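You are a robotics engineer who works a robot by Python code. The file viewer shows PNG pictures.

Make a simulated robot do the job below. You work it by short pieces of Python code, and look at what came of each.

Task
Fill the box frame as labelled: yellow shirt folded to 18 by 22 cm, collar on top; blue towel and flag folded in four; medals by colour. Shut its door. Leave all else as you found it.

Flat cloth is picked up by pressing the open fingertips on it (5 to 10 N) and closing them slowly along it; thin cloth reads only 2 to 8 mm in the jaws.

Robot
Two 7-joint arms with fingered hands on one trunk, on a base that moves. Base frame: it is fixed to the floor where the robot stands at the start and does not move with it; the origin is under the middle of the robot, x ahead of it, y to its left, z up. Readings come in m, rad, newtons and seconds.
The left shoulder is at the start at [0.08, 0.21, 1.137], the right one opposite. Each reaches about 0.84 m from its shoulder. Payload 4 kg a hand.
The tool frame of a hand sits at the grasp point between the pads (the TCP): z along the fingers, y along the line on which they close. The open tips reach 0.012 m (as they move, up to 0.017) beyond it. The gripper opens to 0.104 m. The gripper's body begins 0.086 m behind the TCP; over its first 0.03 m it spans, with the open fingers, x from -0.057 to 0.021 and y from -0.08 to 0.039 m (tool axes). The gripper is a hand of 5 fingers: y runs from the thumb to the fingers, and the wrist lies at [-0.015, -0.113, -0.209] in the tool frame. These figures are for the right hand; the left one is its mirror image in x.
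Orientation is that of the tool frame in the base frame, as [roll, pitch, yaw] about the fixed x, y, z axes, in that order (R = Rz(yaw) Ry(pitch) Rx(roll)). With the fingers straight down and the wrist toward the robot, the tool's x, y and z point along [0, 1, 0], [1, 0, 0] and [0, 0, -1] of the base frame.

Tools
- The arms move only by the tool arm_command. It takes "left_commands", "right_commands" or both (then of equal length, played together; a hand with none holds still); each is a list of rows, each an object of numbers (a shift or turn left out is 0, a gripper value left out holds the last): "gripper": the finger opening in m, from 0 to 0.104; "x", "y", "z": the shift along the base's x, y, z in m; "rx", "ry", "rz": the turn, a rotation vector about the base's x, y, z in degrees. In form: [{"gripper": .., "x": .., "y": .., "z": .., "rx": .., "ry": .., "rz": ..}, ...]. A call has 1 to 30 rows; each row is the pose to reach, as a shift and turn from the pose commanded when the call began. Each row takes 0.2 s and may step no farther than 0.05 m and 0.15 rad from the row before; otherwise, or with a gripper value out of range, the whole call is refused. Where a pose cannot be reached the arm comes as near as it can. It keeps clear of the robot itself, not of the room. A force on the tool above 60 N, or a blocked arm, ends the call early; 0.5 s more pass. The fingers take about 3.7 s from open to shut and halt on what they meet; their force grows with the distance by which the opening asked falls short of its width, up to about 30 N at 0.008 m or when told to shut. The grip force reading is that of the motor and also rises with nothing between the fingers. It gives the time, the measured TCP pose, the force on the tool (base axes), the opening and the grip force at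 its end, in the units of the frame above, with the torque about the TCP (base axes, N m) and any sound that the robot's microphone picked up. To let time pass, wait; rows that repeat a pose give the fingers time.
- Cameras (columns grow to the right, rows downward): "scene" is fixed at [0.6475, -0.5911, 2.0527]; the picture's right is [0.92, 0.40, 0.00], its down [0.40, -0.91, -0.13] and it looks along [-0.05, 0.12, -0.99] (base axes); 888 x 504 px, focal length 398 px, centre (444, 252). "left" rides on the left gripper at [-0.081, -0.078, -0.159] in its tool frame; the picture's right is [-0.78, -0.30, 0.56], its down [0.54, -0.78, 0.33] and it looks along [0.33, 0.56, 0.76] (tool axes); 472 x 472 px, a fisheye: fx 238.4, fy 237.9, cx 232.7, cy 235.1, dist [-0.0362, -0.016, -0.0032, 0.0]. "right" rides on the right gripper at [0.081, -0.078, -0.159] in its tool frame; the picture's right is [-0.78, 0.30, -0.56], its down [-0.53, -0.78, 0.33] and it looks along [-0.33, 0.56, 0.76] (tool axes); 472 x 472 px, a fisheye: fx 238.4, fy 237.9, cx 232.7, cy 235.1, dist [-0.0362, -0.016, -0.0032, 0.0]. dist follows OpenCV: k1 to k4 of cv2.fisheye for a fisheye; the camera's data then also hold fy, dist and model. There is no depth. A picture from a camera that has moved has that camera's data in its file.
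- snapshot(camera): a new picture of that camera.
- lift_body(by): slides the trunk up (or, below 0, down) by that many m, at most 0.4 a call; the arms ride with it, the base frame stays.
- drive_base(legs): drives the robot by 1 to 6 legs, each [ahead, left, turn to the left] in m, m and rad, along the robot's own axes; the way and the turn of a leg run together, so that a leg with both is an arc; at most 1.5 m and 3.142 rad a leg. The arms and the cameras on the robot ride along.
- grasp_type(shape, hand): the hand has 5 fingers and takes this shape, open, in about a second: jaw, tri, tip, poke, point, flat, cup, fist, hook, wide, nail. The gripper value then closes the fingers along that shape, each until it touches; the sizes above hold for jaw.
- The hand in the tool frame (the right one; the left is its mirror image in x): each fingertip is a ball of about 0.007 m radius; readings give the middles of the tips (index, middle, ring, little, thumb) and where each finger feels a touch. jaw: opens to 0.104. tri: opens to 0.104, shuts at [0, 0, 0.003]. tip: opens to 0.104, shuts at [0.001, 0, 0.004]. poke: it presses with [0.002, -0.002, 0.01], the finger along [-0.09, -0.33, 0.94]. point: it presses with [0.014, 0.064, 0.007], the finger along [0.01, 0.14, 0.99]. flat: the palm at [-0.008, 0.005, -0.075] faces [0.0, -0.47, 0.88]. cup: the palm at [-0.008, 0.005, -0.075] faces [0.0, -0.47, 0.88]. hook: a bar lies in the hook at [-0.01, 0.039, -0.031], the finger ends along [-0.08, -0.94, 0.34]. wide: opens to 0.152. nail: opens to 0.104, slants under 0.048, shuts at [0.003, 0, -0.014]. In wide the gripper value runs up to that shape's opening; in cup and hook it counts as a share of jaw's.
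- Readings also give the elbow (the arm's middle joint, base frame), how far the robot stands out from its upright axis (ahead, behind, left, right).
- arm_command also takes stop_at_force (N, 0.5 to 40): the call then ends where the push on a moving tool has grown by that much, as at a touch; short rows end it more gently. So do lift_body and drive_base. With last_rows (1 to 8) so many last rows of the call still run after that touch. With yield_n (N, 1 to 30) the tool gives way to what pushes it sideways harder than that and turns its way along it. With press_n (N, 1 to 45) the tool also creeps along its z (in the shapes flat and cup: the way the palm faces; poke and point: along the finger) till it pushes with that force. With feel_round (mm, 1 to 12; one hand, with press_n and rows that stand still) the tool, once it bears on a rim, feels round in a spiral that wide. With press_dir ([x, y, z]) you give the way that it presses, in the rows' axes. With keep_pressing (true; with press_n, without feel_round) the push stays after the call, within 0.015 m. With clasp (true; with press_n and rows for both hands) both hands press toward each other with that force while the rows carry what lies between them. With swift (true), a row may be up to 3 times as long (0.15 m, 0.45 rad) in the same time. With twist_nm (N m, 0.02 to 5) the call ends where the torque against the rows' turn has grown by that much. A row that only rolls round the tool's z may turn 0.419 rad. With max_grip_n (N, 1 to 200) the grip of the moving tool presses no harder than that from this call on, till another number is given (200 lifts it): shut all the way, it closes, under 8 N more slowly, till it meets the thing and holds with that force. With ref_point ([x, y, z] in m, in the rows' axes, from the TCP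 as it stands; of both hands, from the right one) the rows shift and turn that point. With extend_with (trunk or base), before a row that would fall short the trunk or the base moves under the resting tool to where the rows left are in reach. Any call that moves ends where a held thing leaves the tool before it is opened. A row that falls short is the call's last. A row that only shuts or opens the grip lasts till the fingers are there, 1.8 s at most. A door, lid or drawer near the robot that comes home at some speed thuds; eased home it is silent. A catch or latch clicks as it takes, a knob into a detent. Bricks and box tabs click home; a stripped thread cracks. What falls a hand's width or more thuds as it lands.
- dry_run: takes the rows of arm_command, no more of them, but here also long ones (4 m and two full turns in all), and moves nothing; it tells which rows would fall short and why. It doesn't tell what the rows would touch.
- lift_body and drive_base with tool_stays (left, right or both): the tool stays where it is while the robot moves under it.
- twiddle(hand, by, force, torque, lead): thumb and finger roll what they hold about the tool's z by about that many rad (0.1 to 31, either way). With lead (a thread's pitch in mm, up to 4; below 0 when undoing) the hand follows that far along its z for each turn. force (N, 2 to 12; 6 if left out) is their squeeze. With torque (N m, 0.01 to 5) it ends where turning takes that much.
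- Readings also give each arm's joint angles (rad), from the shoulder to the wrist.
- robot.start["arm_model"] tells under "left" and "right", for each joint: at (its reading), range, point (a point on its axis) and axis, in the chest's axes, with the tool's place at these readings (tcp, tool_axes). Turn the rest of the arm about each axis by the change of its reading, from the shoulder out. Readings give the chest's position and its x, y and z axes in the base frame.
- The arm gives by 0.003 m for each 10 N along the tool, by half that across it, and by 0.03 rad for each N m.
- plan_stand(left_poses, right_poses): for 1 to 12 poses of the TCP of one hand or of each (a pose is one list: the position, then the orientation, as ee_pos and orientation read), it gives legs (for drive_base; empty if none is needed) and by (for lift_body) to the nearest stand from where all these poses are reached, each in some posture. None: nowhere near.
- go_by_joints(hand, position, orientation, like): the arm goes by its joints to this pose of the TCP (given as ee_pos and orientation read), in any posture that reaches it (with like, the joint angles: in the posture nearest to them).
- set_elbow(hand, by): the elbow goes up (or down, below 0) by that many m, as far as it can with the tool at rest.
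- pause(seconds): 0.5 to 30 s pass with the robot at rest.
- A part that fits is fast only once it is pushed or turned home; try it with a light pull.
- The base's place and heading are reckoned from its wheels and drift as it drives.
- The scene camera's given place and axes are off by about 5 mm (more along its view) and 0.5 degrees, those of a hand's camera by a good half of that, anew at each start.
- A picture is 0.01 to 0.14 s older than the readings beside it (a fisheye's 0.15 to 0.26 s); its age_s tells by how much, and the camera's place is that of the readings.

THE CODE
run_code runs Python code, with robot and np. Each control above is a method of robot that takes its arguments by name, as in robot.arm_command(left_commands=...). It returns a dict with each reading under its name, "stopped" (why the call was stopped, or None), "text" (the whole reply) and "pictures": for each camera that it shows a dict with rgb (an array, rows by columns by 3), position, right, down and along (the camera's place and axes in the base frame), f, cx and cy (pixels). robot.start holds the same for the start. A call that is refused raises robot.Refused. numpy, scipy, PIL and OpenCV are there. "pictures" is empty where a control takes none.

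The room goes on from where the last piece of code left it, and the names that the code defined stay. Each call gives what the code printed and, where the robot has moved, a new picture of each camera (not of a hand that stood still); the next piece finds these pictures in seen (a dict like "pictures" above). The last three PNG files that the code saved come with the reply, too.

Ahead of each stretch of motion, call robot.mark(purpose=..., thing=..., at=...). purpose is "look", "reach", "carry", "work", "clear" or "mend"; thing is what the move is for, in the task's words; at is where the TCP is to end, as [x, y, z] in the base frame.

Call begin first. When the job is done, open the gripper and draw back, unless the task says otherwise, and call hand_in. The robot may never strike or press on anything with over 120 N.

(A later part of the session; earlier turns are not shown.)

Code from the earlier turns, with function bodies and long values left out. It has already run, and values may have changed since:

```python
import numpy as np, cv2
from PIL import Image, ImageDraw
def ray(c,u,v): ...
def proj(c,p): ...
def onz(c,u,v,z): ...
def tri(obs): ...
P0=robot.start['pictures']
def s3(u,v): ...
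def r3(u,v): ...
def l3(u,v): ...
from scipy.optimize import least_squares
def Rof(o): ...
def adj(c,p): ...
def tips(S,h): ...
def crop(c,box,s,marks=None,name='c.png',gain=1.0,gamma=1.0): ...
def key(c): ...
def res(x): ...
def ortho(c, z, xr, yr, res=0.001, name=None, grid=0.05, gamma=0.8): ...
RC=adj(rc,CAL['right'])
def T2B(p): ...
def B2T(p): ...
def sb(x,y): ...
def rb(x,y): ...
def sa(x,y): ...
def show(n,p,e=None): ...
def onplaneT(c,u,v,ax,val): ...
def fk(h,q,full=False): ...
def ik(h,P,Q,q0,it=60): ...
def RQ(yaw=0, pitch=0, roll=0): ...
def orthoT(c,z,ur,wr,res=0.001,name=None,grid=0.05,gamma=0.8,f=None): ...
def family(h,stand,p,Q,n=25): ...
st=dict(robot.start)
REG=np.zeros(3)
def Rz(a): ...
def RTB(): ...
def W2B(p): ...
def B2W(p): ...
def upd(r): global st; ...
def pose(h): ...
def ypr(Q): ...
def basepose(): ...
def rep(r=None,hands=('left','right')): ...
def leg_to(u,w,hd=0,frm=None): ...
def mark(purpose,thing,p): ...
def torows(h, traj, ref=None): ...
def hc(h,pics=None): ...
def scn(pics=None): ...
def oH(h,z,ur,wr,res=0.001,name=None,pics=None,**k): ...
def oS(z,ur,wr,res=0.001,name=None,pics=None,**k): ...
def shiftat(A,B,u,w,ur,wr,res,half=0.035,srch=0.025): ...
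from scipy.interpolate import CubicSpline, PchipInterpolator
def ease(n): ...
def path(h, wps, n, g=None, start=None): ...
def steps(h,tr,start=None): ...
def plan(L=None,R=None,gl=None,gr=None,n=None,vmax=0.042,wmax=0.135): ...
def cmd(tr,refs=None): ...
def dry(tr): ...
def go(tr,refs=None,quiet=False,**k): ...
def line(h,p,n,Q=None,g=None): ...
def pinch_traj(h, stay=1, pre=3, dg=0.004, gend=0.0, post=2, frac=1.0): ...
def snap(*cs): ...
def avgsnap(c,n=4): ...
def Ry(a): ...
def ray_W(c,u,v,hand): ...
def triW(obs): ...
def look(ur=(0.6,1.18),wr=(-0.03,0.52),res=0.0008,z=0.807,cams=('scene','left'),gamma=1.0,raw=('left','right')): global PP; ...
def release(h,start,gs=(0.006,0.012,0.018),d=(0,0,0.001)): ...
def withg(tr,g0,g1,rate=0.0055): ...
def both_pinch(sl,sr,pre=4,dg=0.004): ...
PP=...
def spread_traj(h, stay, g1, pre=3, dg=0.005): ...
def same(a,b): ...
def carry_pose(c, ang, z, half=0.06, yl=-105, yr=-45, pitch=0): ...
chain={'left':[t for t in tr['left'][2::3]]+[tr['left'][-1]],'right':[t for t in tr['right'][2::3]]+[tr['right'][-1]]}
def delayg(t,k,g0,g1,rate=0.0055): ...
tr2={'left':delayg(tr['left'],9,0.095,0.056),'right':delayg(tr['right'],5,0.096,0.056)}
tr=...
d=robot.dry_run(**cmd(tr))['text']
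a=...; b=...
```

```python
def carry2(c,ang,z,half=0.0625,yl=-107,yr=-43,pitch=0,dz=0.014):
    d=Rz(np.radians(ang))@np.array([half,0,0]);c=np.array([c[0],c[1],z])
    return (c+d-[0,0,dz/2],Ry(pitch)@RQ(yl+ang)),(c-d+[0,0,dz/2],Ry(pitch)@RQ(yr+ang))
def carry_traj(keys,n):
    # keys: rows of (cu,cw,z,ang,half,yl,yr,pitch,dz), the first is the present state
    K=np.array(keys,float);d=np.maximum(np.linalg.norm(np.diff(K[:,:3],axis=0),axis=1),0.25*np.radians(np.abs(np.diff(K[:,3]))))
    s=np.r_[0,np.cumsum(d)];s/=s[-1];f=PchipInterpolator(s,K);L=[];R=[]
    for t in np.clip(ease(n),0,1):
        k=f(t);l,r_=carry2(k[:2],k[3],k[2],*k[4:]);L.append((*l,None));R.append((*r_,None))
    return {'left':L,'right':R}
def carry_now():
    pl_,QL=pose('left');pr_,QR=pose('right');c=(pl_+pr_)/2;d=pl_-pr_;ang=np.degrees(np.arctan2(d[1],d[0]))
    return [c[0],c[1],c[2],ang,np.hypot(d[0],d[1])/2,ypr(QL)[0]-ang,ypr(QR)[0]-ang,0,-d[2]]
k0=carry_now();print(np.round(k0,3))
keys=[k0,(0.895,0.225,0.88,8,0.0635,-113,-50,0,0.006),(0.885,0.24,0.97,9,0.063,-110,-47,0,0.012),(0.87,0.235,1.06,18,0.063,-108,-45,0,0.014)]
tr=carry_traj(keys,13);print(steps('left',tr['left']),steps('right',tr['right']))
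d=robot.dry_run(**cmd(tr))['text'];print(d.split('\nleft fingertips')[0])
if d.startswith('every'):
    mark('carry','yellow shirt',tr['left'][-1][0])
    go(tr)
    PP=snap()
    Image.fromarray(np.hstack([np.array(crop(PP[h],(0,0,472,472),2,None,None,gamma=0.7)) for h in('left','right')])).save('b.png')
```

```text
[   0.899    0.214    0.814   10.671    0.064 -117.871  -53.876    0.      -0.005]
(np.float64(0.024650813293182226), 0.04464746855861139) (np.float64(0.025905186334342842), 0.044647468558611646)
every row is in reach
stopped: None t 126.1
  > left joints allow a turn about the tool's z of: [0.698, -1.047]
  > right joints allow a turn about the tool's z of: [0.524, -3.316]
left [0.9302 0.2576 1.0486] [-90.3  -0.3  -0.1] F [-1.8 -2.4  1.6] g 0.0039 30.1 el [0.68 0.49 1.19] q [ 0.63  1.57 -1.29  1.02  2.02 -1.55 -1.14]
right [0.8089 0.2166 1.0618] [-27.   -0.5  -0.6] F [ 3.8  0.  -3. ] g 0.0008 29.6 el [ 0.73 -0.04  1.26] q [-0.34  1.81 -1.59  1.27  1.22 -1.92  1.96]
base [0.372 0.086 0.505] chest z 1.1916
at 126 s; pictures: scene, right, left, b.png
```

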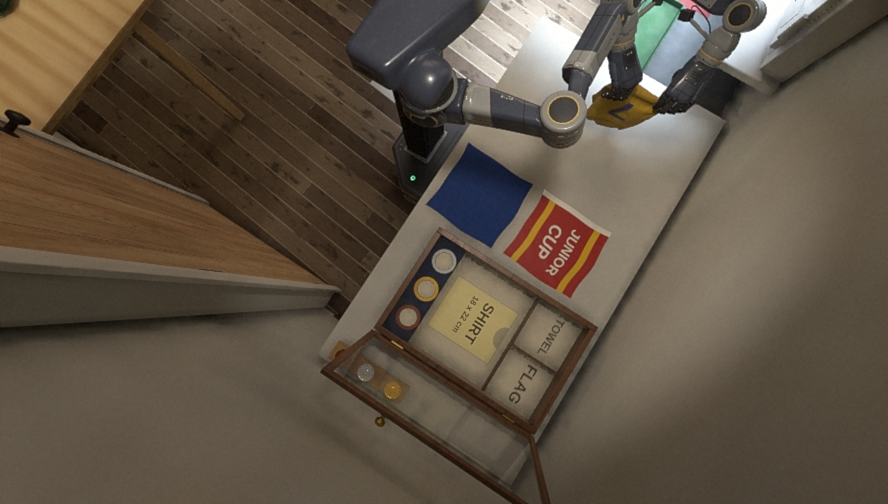

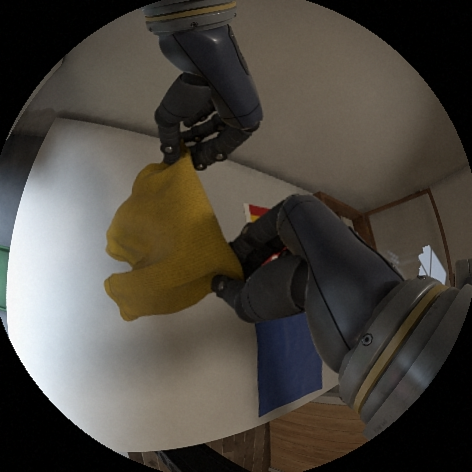

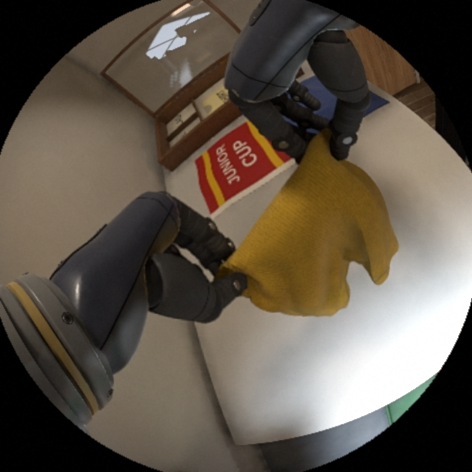

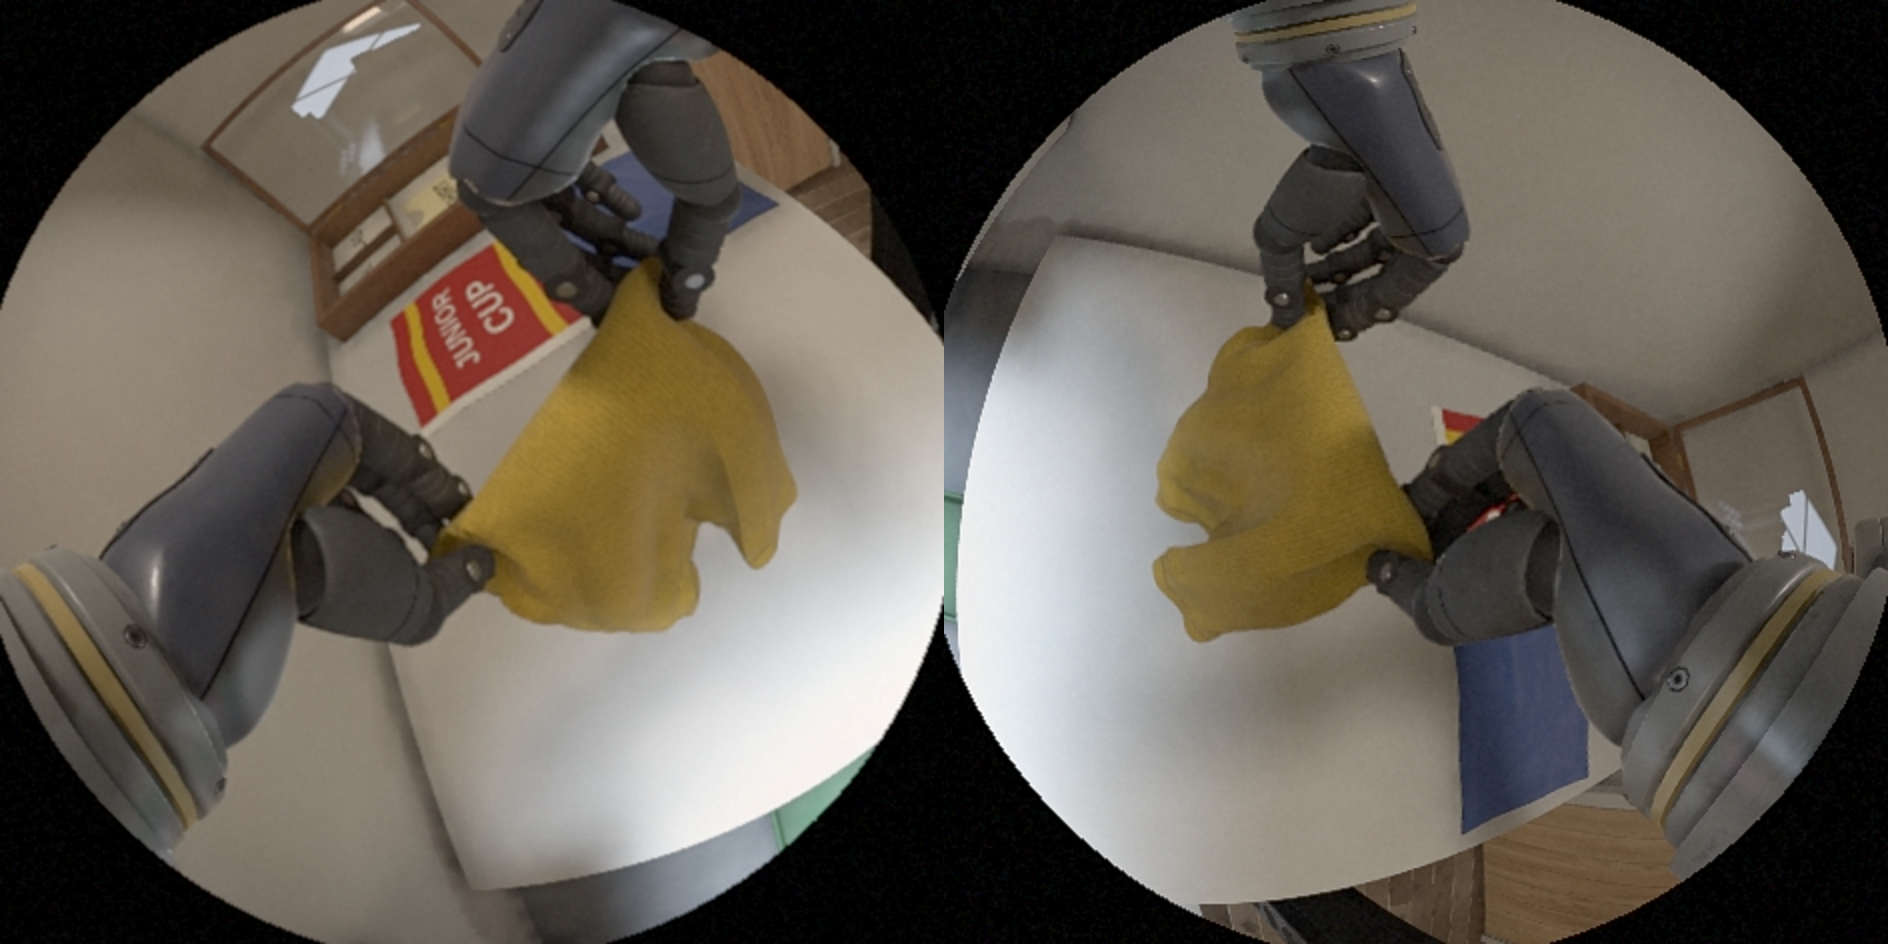

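```python
crop(avgsnap('scene',5),(570,55,690,145),10,None,'a.png',gamma=0.7)
Lc,Rc=hc('left',PP),hc('right',PP)
for n,l,r_ in [('near hem',(760,566),(1158,572)),('notch',(700,520),(1205,535)),('far lobe',(692,610),(1162,495)),('near bulge',(795,492),(1200,640))]:
    print(n,triW([(Lc,l[0]/2,l[1]/2),(Rc,(r_[0]-944)/2,r_[1]/2)]))
```

```text
near hem (array([0.8216, 0.2985, 0.8992]), [0.0008, 0.0008])
notch (array([0.8412, 0.2689, 0.948 ]), [0.0046, 0.0046])
far lobe (array([0.8723, 0.2995, 0.908 ]), [0.0014, 0.0014])
near bulge (array([0.7774, 0.2715, 0.9034]), [0.002, 0.002])
at 127 s; pictures: a.png
```

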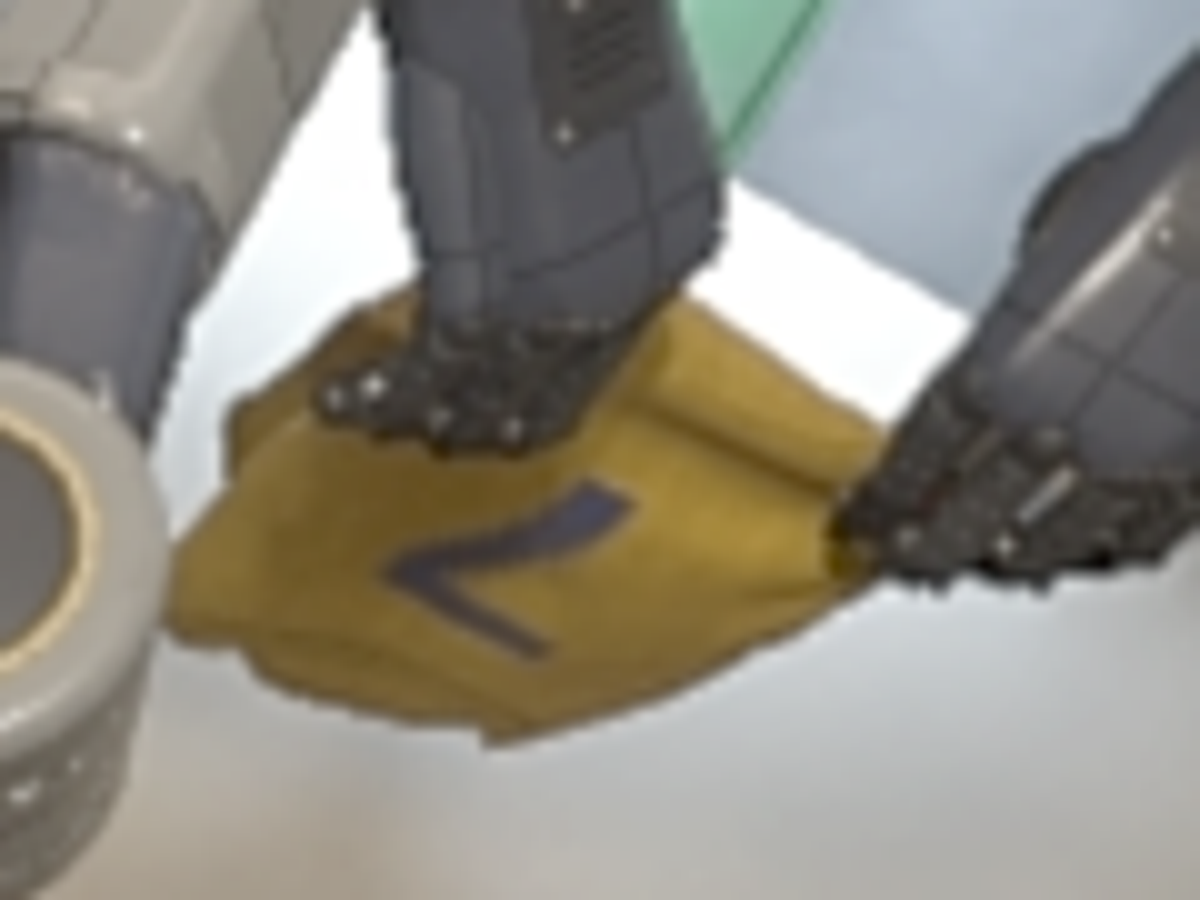

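```python
def carry2(c,ang,z,half=0.0625,yl=-107,yr=-43,pitch=0,dz=0.014):
    d=Rz(np.radians(ang))@np.array([half,0,0]);c=np.array([c[0],c[1],z]);A=Rz(np.radians(ang-90))
    return (c+d-[0,0,dz/2],A@Ry(pitch)@RQ(yl+90)),(c-d+[0,0,dz/2],A@Ry(pitch)@RQ(yr+90))
k0=carry_now();print(np.round(k0,3))
keys=[k0,(0.87,0.19,1.09,40,0.068,-112,-52,6,0.012),(0.91,0.10,1.11,78,0.069,-119,-61,15,0.012),(0.98,0.02,1.11,110,0.069,-122,-65,22,0.012)]
tr=carry_traj(keys,18);print(steps('left',tr['left']),steps('right',tr['right']))
d=robot.dry_run(**cmd(tr))['text'];print(d.split('\nleft fingertips')[0])
if d.startswith('every'):
    mark('carry','yellow shirt',tr['left'][-1][0])
    go(tr)
    PP=snap()
    Image.fromarray(np.hstack([np.array(crop(PP[h],(0,0,472,472),2,None,None,gamma=0.7)) for h in('left','right')])).save('b.png')
```

```text
[   0.87     0.237    1.055   18.668    0.064 -108.966  -45.659    0.       0.013]
(np.float64(0.014708986757706181), 0.10066137358393443) (np.float64(0.02558155919875013), 0.09698265726958995)
every row is in reach
stopped: None t 130.9
  > left joints allow a turn about the tool's z of: [2.443, -1.92]
  > right joints allow a turn about the tool's z of: [3.316, -1.745]
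left [0.9579 0.082  1.1044] [-13.8  18.4  11.8] F [ 0.9 -2.3  2.1] g 0.0023 29.8 el [0.72 0.39 1.28] q [ 0.26  1.87 -1.59  1.58  0.89 -1.31  1.19]
right [ 1.0026 -0.0448  1.1157] [47.2 19.9 -9.7] F [ 1.2  1.1 -1.3] g 0.0 30.0 el [ 0.65 -0.35  1.19] q [ 0.8   1.57 -1.27  1.45  1.54 -0.86 -0.2 ]
base [0.372 0.086 0.505] chest z 1.1921
at 131 s; pictures: scene, right, left, b.png
```

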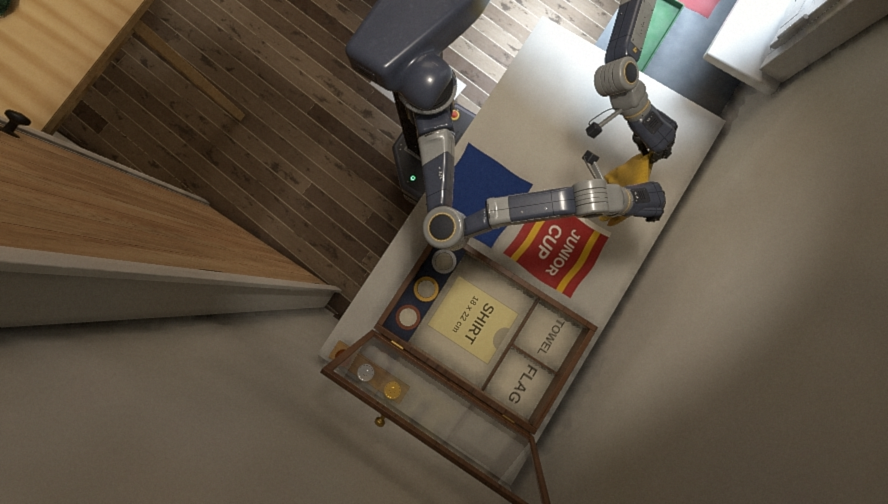

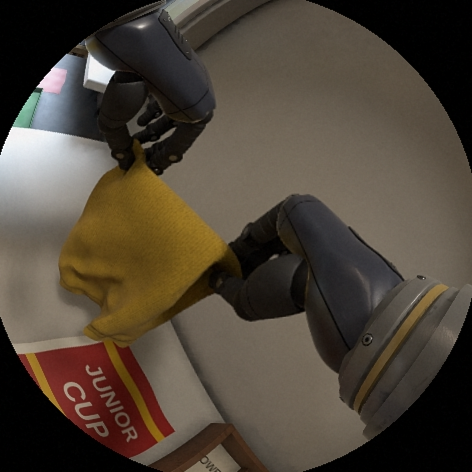

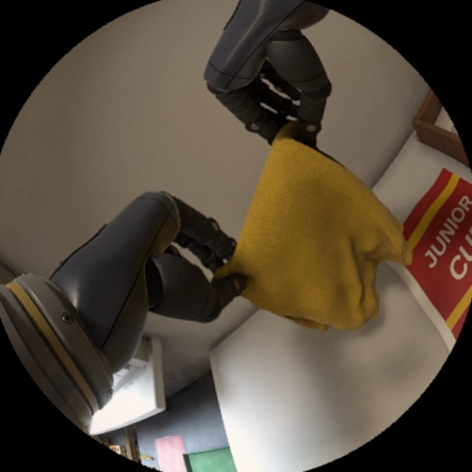

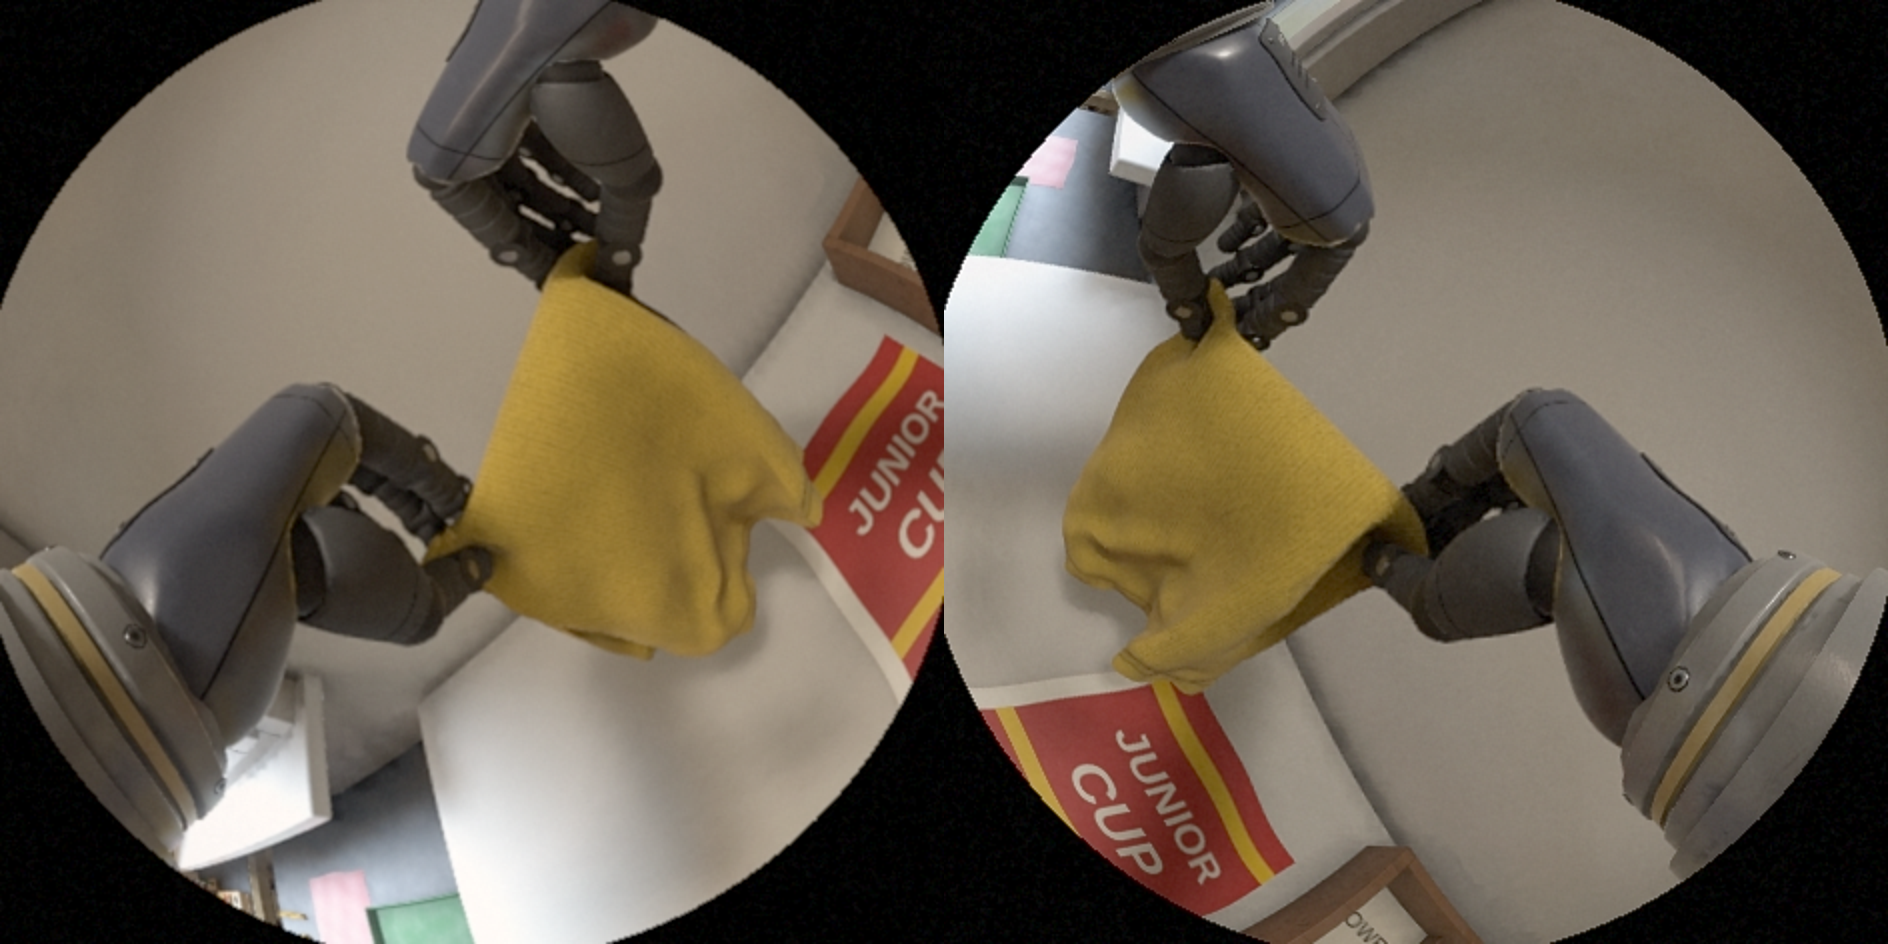

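```python
mark('carry','yellow shirt',(0.89,-0.345,1.105))
rep(robot.drive_base(legs=[leg_to(0.345,-0.14,-19.5)]))
PP=snap()
ur,wr=(0.42,1.26),(-0.72,0.1)
def regcheck(PP,LM,z,hands=('left','right'),ur=ur,wr=wr,ref=None,half=0.035):
    A=oS(z,ur,wr,pics=ref or P0)[1];out=[]
    for h in hands:
        B=oH(h,z,ur,wr,pics=PP)[1]
        for u,w in LM:
            s=shiftat(A,B,u,w,ur,wr,0.001,half=half)
            if s[2]>0.85: print(h,(u,w),np.round(s,3));out.append((u,w,s[0],s[1]))
    return out
o1=regcheck(PP,[(0.52,-0.015),(0.515,-0.262),(0.765,-0.023),(0.81,-0.24),(0.96,-0.1),(0.91,-0.18),(1.03,-0.04),(1.03,-0.25),(0.85,-0.04)],0.804)
o2=regcheck(PP,[(0.85,-0.45),(0.85,-0.52),(0.80,-0.46),(0.80,-0.53),(0.92,-0.42),(0.92,-0.55),(1.06,-0.41),(1.06,-0.56)],0.812,half=0.028)
Image.fromarray(np.hstack([np.array(crop(PP[h],(0,0,472,472),2,None,None,gamma=0.7)) for h in('left','right')])).save('b.png')
```

```text
stopped: None t 133.3
left [ 0.8949 -0.3478  1.1042] [-33.4  18.1  12.2] F [ 0.1 -4.7  2.7] g 0.0021 30.6 el [0.78 0.02 1.28] q [ 0.26  1.87 -1.59  1.58  0.9  -1.31  1.18]
right [ 0.8956 -0.483   1.1158] [27.4 20.  -9.7] F [ 1.3  2.  -1. ] g 0.0 30.6 el [ 0.46 -0.65  1.19] q [ 0.8   1.57 -1.27  1.45  1.54 -0.86 -0.2 ]
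base [  0.347  -0.149 -19.033] chest z 1.1921
left (0.81, -0.24) [ 0.002 -0.008  0.965]
left (0.96, -0.1) [ 0.003 -0.008  0.988]
left (0.91, -0.18) [ 0.003 -0.008  0.986]
left (1.03, -0.04) [ 0.004 -0.008  0.983]
left (0.85, -0.04) [ 0.003 -0.007  0.984]
right (0.96, -0.1) [ 0.002 -0.008  0.966]
right (0.91, -0.18) [ 0.002 -0.007  0.968]
right (1.03, -0.04) [ 0.003 -0.007  0.981]
left (0.85, -0.45) [ 0.001 -0.008  0.957]
left (0.85, -0.52) [ 0.    -0.007  0.949]
left (0.8, -0.46) [ 0.001 -0.007  0.958]
left (0.8, -0.53) [ 0.    -0.007  0.971]
right (0.85, -0.45) [ 0.    -0.007  0.921]
right (0.85, -0.52) [ 0.    -0.006  0.965]
right (0.8, -0.46) [ 0.    -0.006  0.955]
right (0.8, -0.53) [ 0.    -0.006  0.96 ]
at 133 s; pictures: scene, right, left, b.png
```

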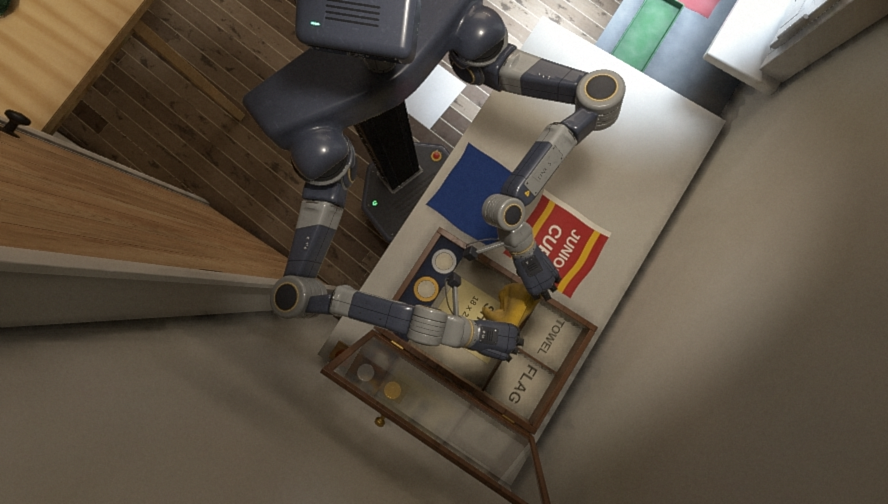

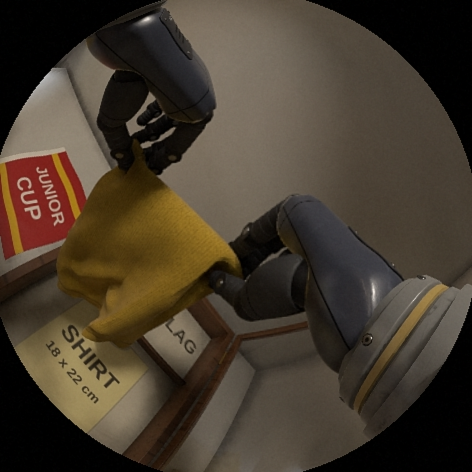

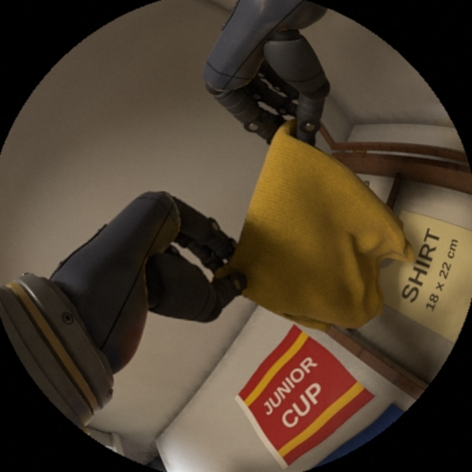

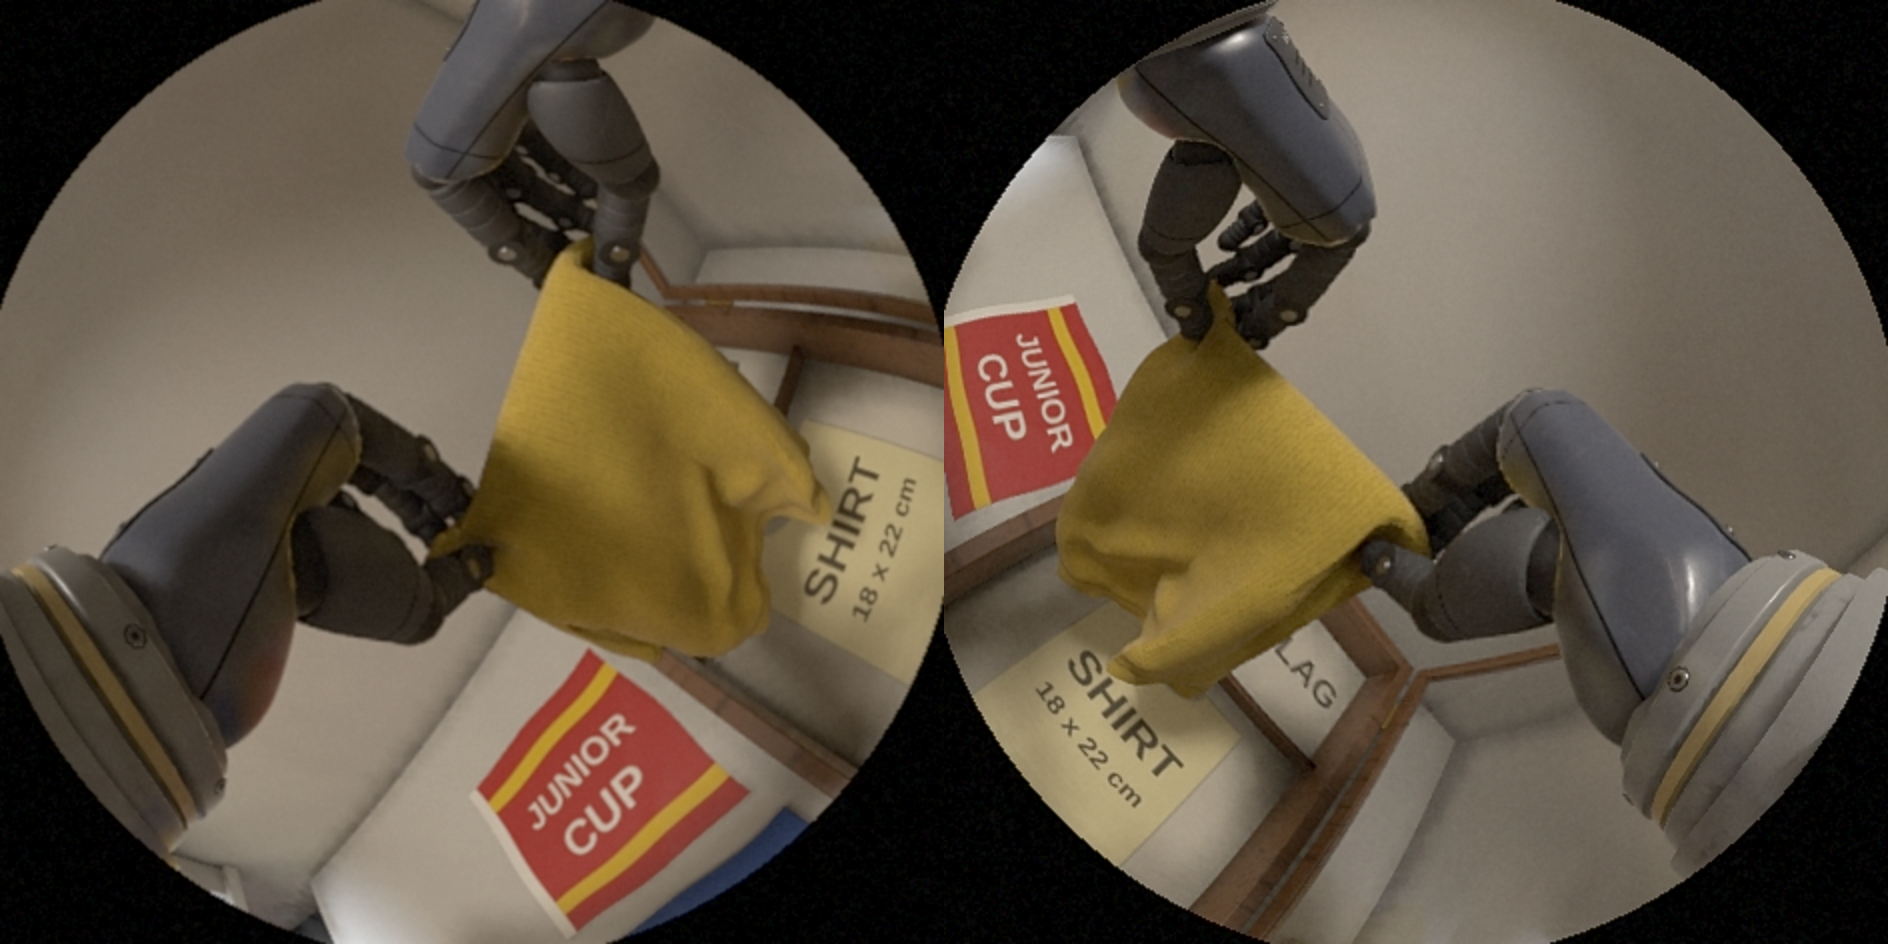

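```python
def fitreg(obs):
    global REG
    o=np.array(obs);P_=o[:,:2]
    seen_=np.c_[P_+o[:,2:4],np.zeros(len(o))]@Rz(REG[2]).T+[REG[0],REG[1],0]
    f=lambda x:np.r_[((np.c_[P_,np.zeros(len(o))]@Rz(x[2]).T+[x[0],x[1],0])-seen_)[:,:2].ravel()/0.001,(x[2]-REG[2])/0.008]
    REG=least_squares(f,REG,loss='soft_l1').x;print('REG',REG)
fitreg(o1+o2);rep()
Lc,Rc=hc('left',PP),hc('right',PP)
for n,l,r_ in [('right hem',(828,518),(1110,668)),('notch',(762,522),(1145,615)),('left lobe',(766,610),(1075,590))]:
    print(n,triW([(Lc,l[0]/2,l[1]/2),(Rc,(r_[0]-944)/2,r_[1]/2)]))
def door_w(z): return -0.665-(z-0.872)*0.17
def predict(h,tr_):
    # follow the rows with the nearest posture, to see where elbow and wrist would go
    o=np.array(st['chest position']);A=np.array(st['chest axes']).T;q=np.array(st[h+'_joint angles']);out=[]
    for p,Q,_ in tr_:
        q,e=ik(h,A.T@(W2B(p)-o),A.T@RTB()@Q,q);ps=fk(h,q,True)[2]
        out.append((B2W(o+A@ps[3]),B2W(o+A@ps[5]),e,q.copy()))
    return out
k0=carry_now();k0[5:8]=[-122,-65,22];print(np.round(k0,3))
cw=-0.482
keys=[k0,(0.99,-0.465,1.095,90,0.069,-122,-65,26,0.012),(1.035,cw,1.055,90,0.069,-122,-66,28,0.012),(1.022,cw,1.005,90,0.069,-122,-66,28,0.012),(0.975,cw,0.985,90,0.069,-122,-66,28,0.010),(0.885,cw,0.972,90,0.069,-122,-66,28,0.008)]
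tr=carry_traj(keys,18);print(steps('left',tr['left']),steps('right',tr['right']))
print(robot.dry_run(**cmd(tr))['text'].split('\nleft fingertips')[0])
for (el,wr_,e,q),t in zip(predict('right',tr['right']),tr['right']): print(t[0].round(3),el.round(3),wr_.round(3),round(wr_[1]-door_w(wr_[2]),3),round(e,4),round(q[3],2))
```

```text
REG [ 0.0034 -0.0017 -0.0063]
left [ 0.8936 -0.3405  1.1042] [-33.   18.1  12.2] F [ 0.1 -4.7  2.7] g 0.0021 30.6 el [0.77 0.03 1.28] q [ 0.26  1.87 -1.59  1.58  0.9  -1.31  1.18]
right [ 0.8952 -0.4757  1.1158] [27.8 20.  -9.7] F [ 1.3  2.  -1. ] g 0.0 30.6 el [ 0.46 -0.65  1.19] q [ 0.8   1.57 -1.27  1.45  1.54 -0.86 -0.2 ]
base [  0.344  -0.145 -18.673] chest z 1.1921
right hem (array([ 0.8224, -0.4437,  0.9669]), [0.0011, 0.0011])
notch (array([ 0.8693, -0.4312,  0.9527]), [0.0017, 0.0017])
left lobe (array([ 0.8533, -0.3894,  0.9109]), [0.0001, 0.0001])
[   0.894   -0.408    1.11    90.669    0.068 -122.     -65.      22.       0.012]
(np.float64(0.029991748816433662), 0.017335786523644998) (np.float64(0.029991748816433694), 0.020186066819207954)
every row is in reach
[ 0.905 -0.483  1.116] [ 0.467 -0.643  1.183] [ 0.737 -0.546  1.272] 0.187 0.0 1.39
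[ 0.917 -0.492  1.115] [ 0.474 -0.64   1.181] [ 0.748 -0.554  1.27 ] 0.178 0.0 1.33
[ 0.932 -0.501  1.114] [ 0.483 -0.636  1.178] [ 0.76  -0.564  1.267] 0.168 0.0 1.26
[ 0.948 -0.512  1.111] [ 0.493 -0.63   1.174] [ 0.775 -0.574  1.262] 0.157 0.0 1.17
[ 0.966 -0.522  1.107] [ 0.505 -0.623  1.17 ] [ 0.791 -0.584  1.256] 0.146 0.0 1.07
[ 0.985 -0.532  1.102] [ 0.519 -0.614  1.166] [ 0.807 -0.593  1.249] 0.136 0.0 0.96
[ 1.007 -0.541  1.093] [ 0.535 -0.601  1.161] [ 0.826 -0.602  1.237] 0.125 0.0 0.82
[ 1.029 -0.549  1.075] [ 0.552 -0.585  1.153] [ 0.846 -0.609  1.215] 0.114 0.0001 0.68
[ 1.034 -0.551  1.053] [ 0.555 -0.58   1.141] [ 0.85  -0.611  1.191] 0.108 0.0 0.64
[ 1.028 -0.551  1.023] [ 0.547 -0.583  1.123] [ 0.843 -0.611  1.162] 0.104 0.0 0.68
[ 1.016 -0.551  1.005] [ 0.533 -0.59   1.11 ] [ 0.831 -0.611  1.144] 0.1 0.0 0.76
[ 0.991 -0.551  0.994] [ 0.508 -0.604  1.098] [ 0.806 -0.611  1.133] 0.099 0.0 0.91
[ 0.967 -0.551  0.988] [ 0.484 -0.615  1.089] [ 0.782 -0.611  1.127] 0.097 0.0 1.04
[ 0.946 -0.551  0.983] [ 0.464 -0.622  1.083] [ 0.761 -0.611  1.122] 0.097 0.0 1.14
[ 0.927 -0.551  0.98 ] [ 0.445 -0.628  1.077] [ 0.742 -0.611  1.119] 0.096 0.0 1.22
[ 0.91  -0.551  0.977] [ 0.429 -0.631  1.073] [ 0.726 -0.611  1.116] 0.096 0.0 1.29
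[ 0.896 -0.551  0.976] [ 0.415 -0.633  1.07 ] [ 0.712 -0.611  1.115] 0.095 0.0 1.35
[ 0.885 -0.551  0.976] [ 0.405 -0.635  1.067] [ 0.701 -0.611  1.115] 0.095 0.0 1.39
at 135 s; pictures: scene
```

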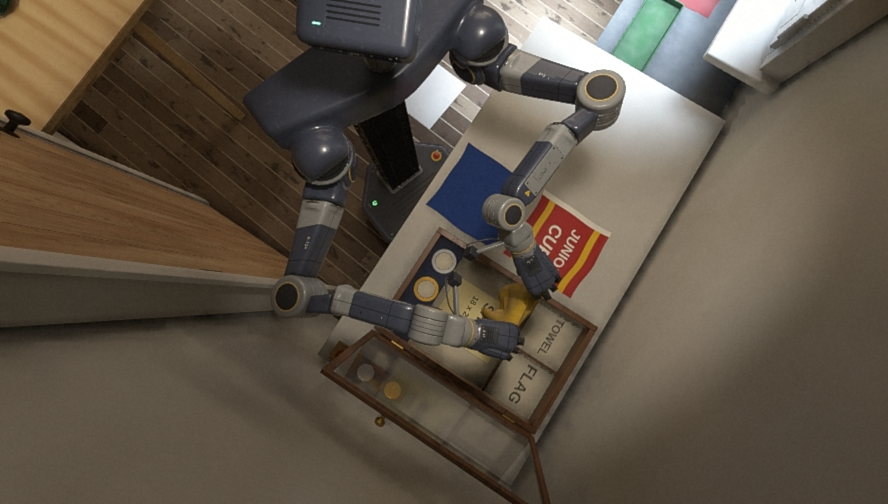

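```python
keys=[k0,(0.99,-0.465,1.098,90,0.069,-122,-65,26,0.012),(1.04,cw,1.06,90,0.069,-122,-66,30,0.012),(1.022,cw,1.0,90,0.069,-122,-66,30,0.012),(0.985,cw,0.966,90,0.069,-122,-66,30,0.008),(0.89,cw,0.95,90,0.069,-122,-66,28,0.006),(0.83,cw,0.915,90,0.069,-122,-66,26,0.005)]
tr=carry_traj(keys,22);print(steps('left',tr['left']),steps('right',tr['right']))
d=robot.dry_run(**cmd(tr))['text'];print(d.split('\nleft fingertips')[0])
if d.startswith('every'):
    mark('carry','yellow shirt',tr['left'][-1][0])
    go(tr)
    look(ur=(0.68,1.08),wr=(-0.68,-0.3),cams=('scene','left'),res=0.0005,z=0.825,gamma=0.7)
```

```text
(np.float64(0.02968319719617941), 0.034828265641803406) (np.float64(0.02968319719617941), 0.035917340725784994)
every row is in reach
stopped: None t 139.9
  > left joints allow a turn about the tool's z of: [1.047, -1.92]
  > right joints allow a turn about the tool's z of: [2.967, -2.618]
left [ 0.8297 -0.412   0.9132] [-34.6  22.2  14.2] F [-0.  -5.2  2.5] g 0.0021 30.4 el [ 0.76 -0.07  1.15] q [-0.08  1.42 -1.87  1.44  0.36 -1.37  1.56]
right [ 0.8306 -0.5485  0.9175] [ 26.9  23.6 -11.4] F [ 2.4  1.3 -1.1] g 0.0 30.2 el [ 0.35 -0.62  1.03] q [ 1.15  1.01 -1.45  1.52  1.45 -0.64 -0.73]
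base [  0.344  -0.145 -18.673] chest z 1.1918
at 140 s; pictures: scene, right, left, o.png, b.png
```

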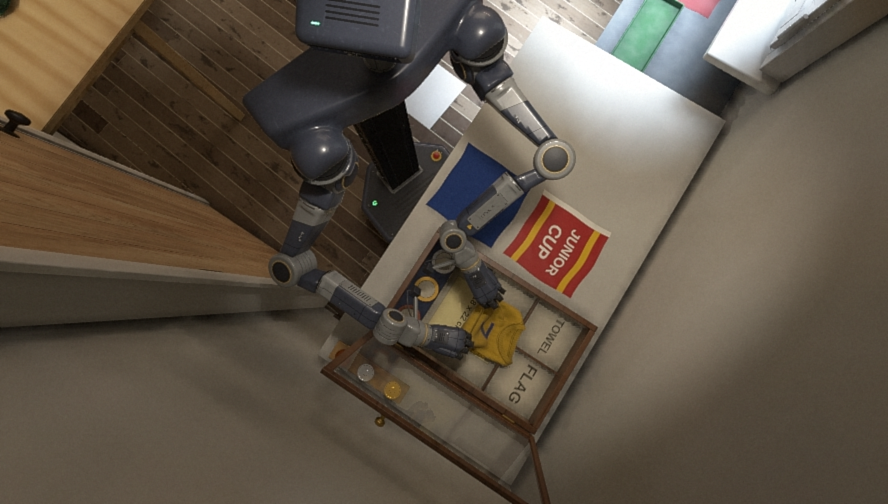

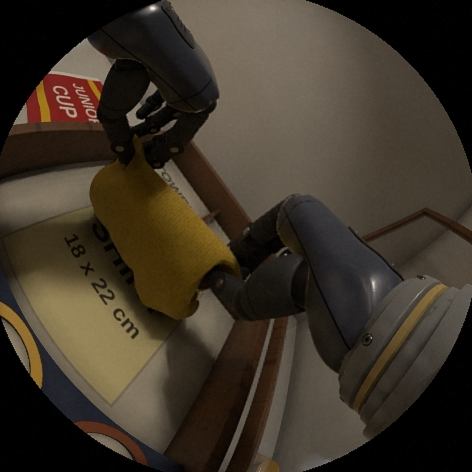

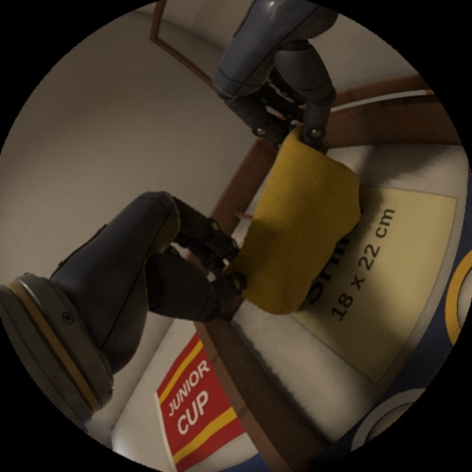

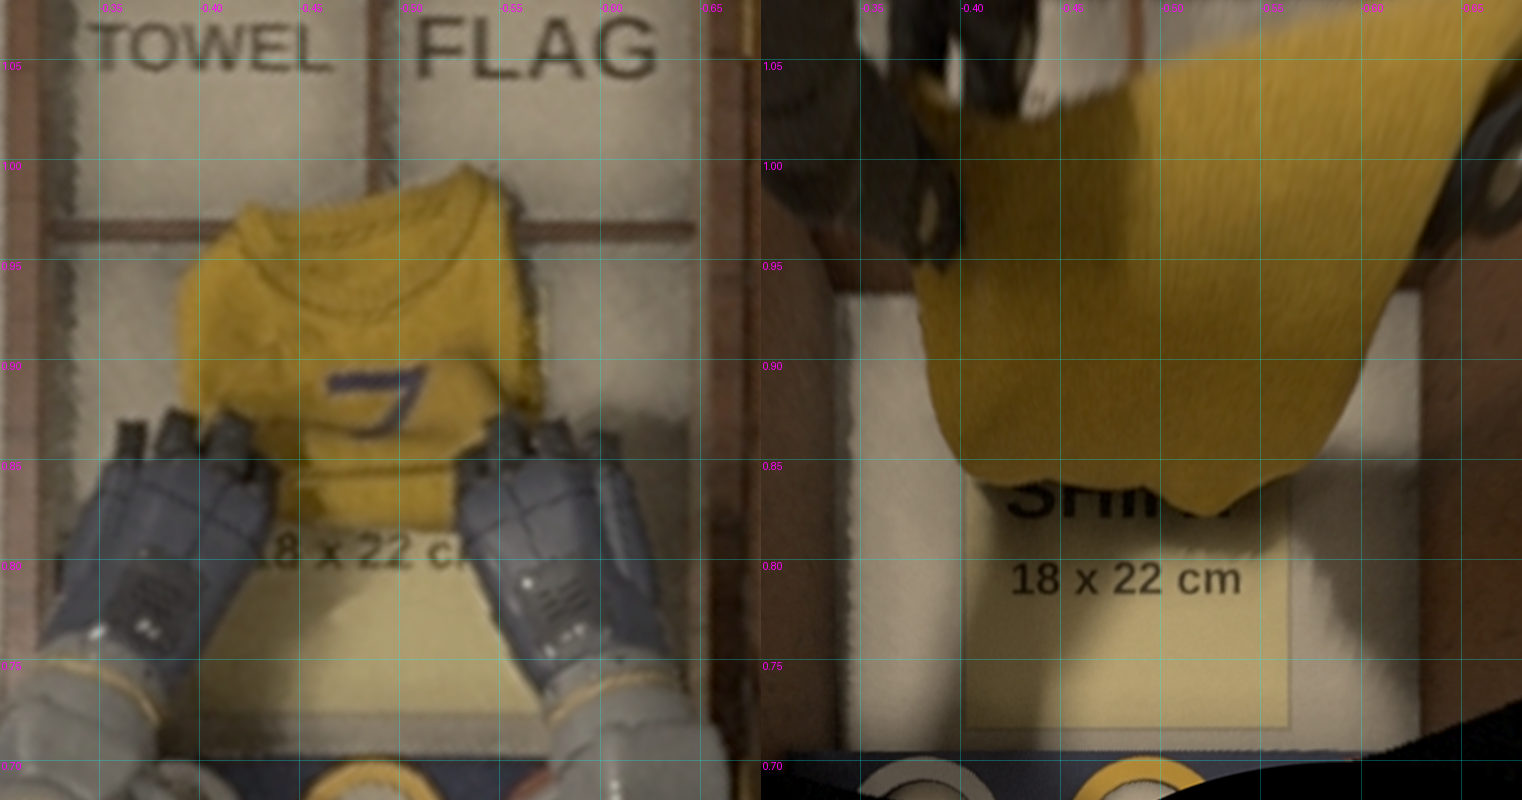

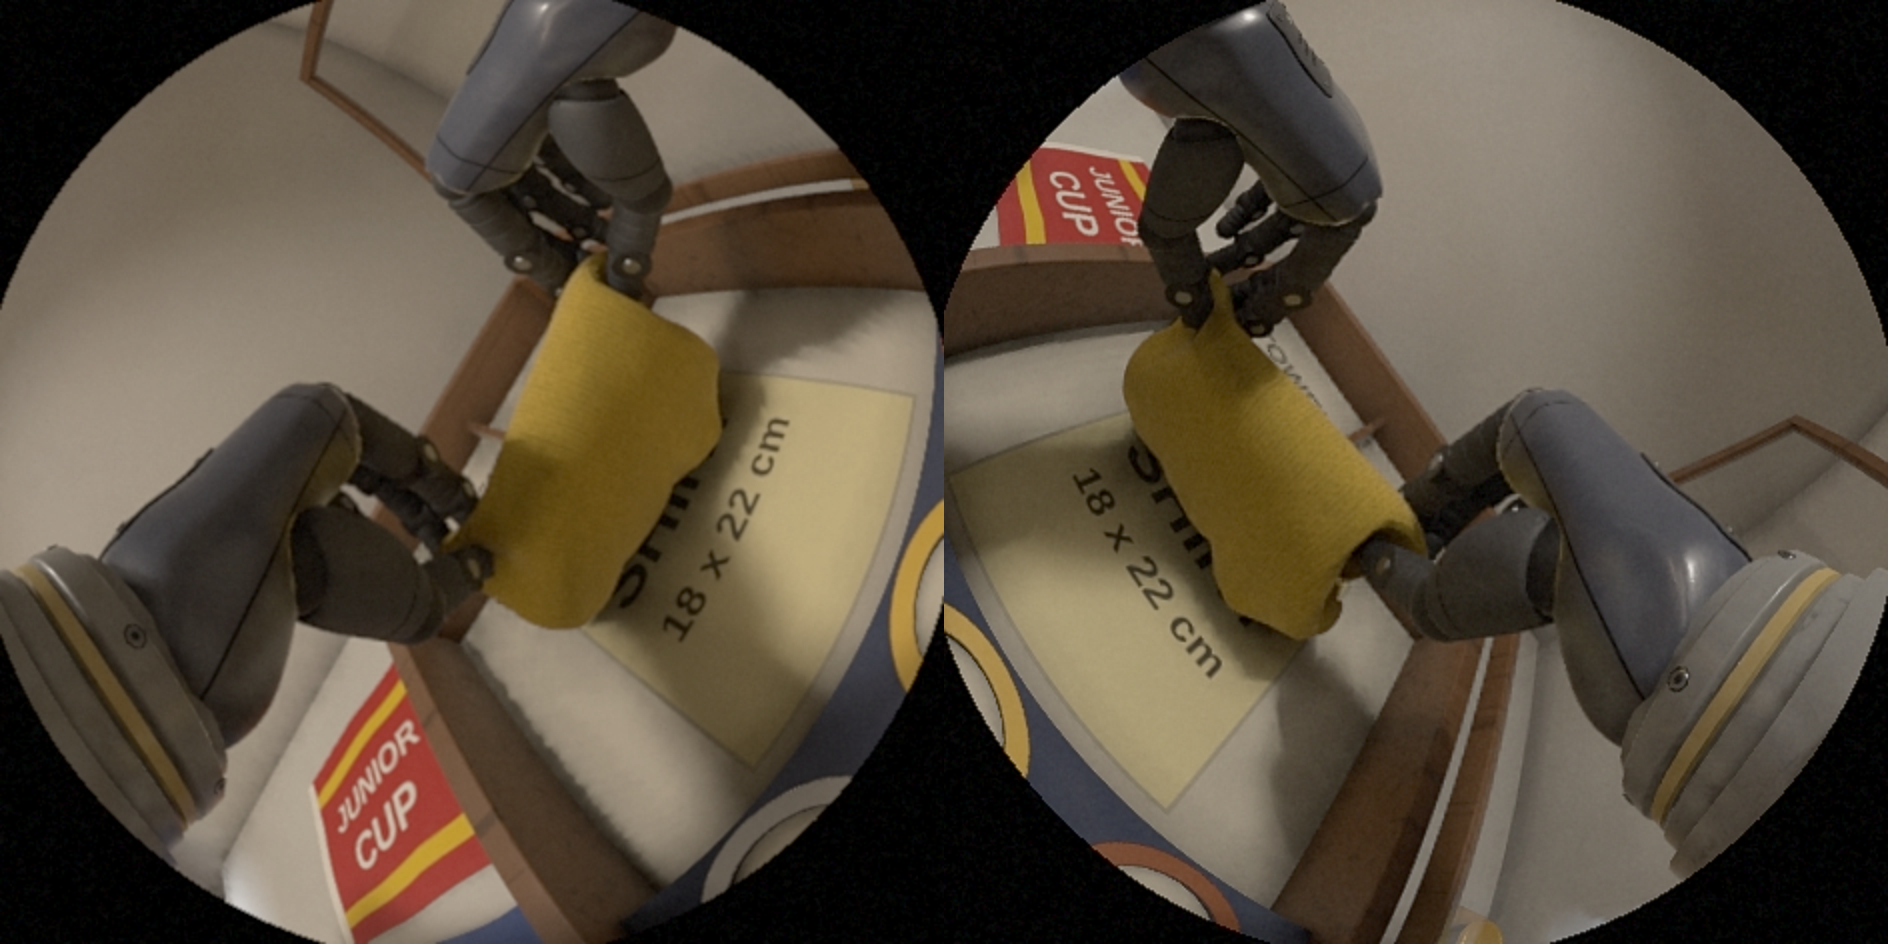

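```python
k0=carry_now();k0[5:8]=[-122,-66,26];print(np.round(k0,3))
keys=[k0,(0.778,-0.483,0.872,88.5,0.069,-121,-65,21,0.003),(0.738,-0.484,0.837,87.5,0.069,-120,-64,15,0.0)]
tr=carry_traj(keys,9);print(steps('left',tr['left']),steps('right',tr['right']))
d=robot.dry_run(**cmd(tr))['text'];print(d.split('\nleft fingertips')[0])
if d.startswith('every'):
    mark('carry','yellow shirt',tr['left'][-1][0])
    go(tr)
    look(ur=(0.66,1.02),wr=(-0.68,-0.3),cams=('scene','left'),res=0.0005,z=0.825,gamma=0.7)
```

```text
[   0.83    -0.48     0.915   90.377    0.068 -122.     -66.      26.       0.004]
(np.float64(0.01706363624996013), 0.029601374815255987) (np.float64(0.018152164801171), 0.02960137481525601)
every row is in reach
stopped: None t 142.4
  > left joints allow a turn about the tool's z of: [1.047, -1.92]
  > right joints allow a turn about the tool's z of: [2.443, -2.793]
left [ 0.7413 -0.4146  0.8372] [-33.6  12.9   7.9] F [ 1.4 -4.3  3.7] g 0.0018 29.9 el [ 0.75 -0.09  1.11] q [-0.17  1.27 -1.88  1.44  0.39 -1.38  1.67]
right [ 0.7345 -0.5529  0.8366] [23.8 13.5 -6.5] F [ 1.6  1.9 -0.2] g 0.0 29.7 el [ 0.28 -0.6   1.01] q [ 1.43  0.93 -1.67  1.64  1.36 -0.73 -0.73]
base [  0.344  -0.145 -18.673] chest z 1.1923
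at 142 s; pictures: scene, right, left, o.png, b.png
```

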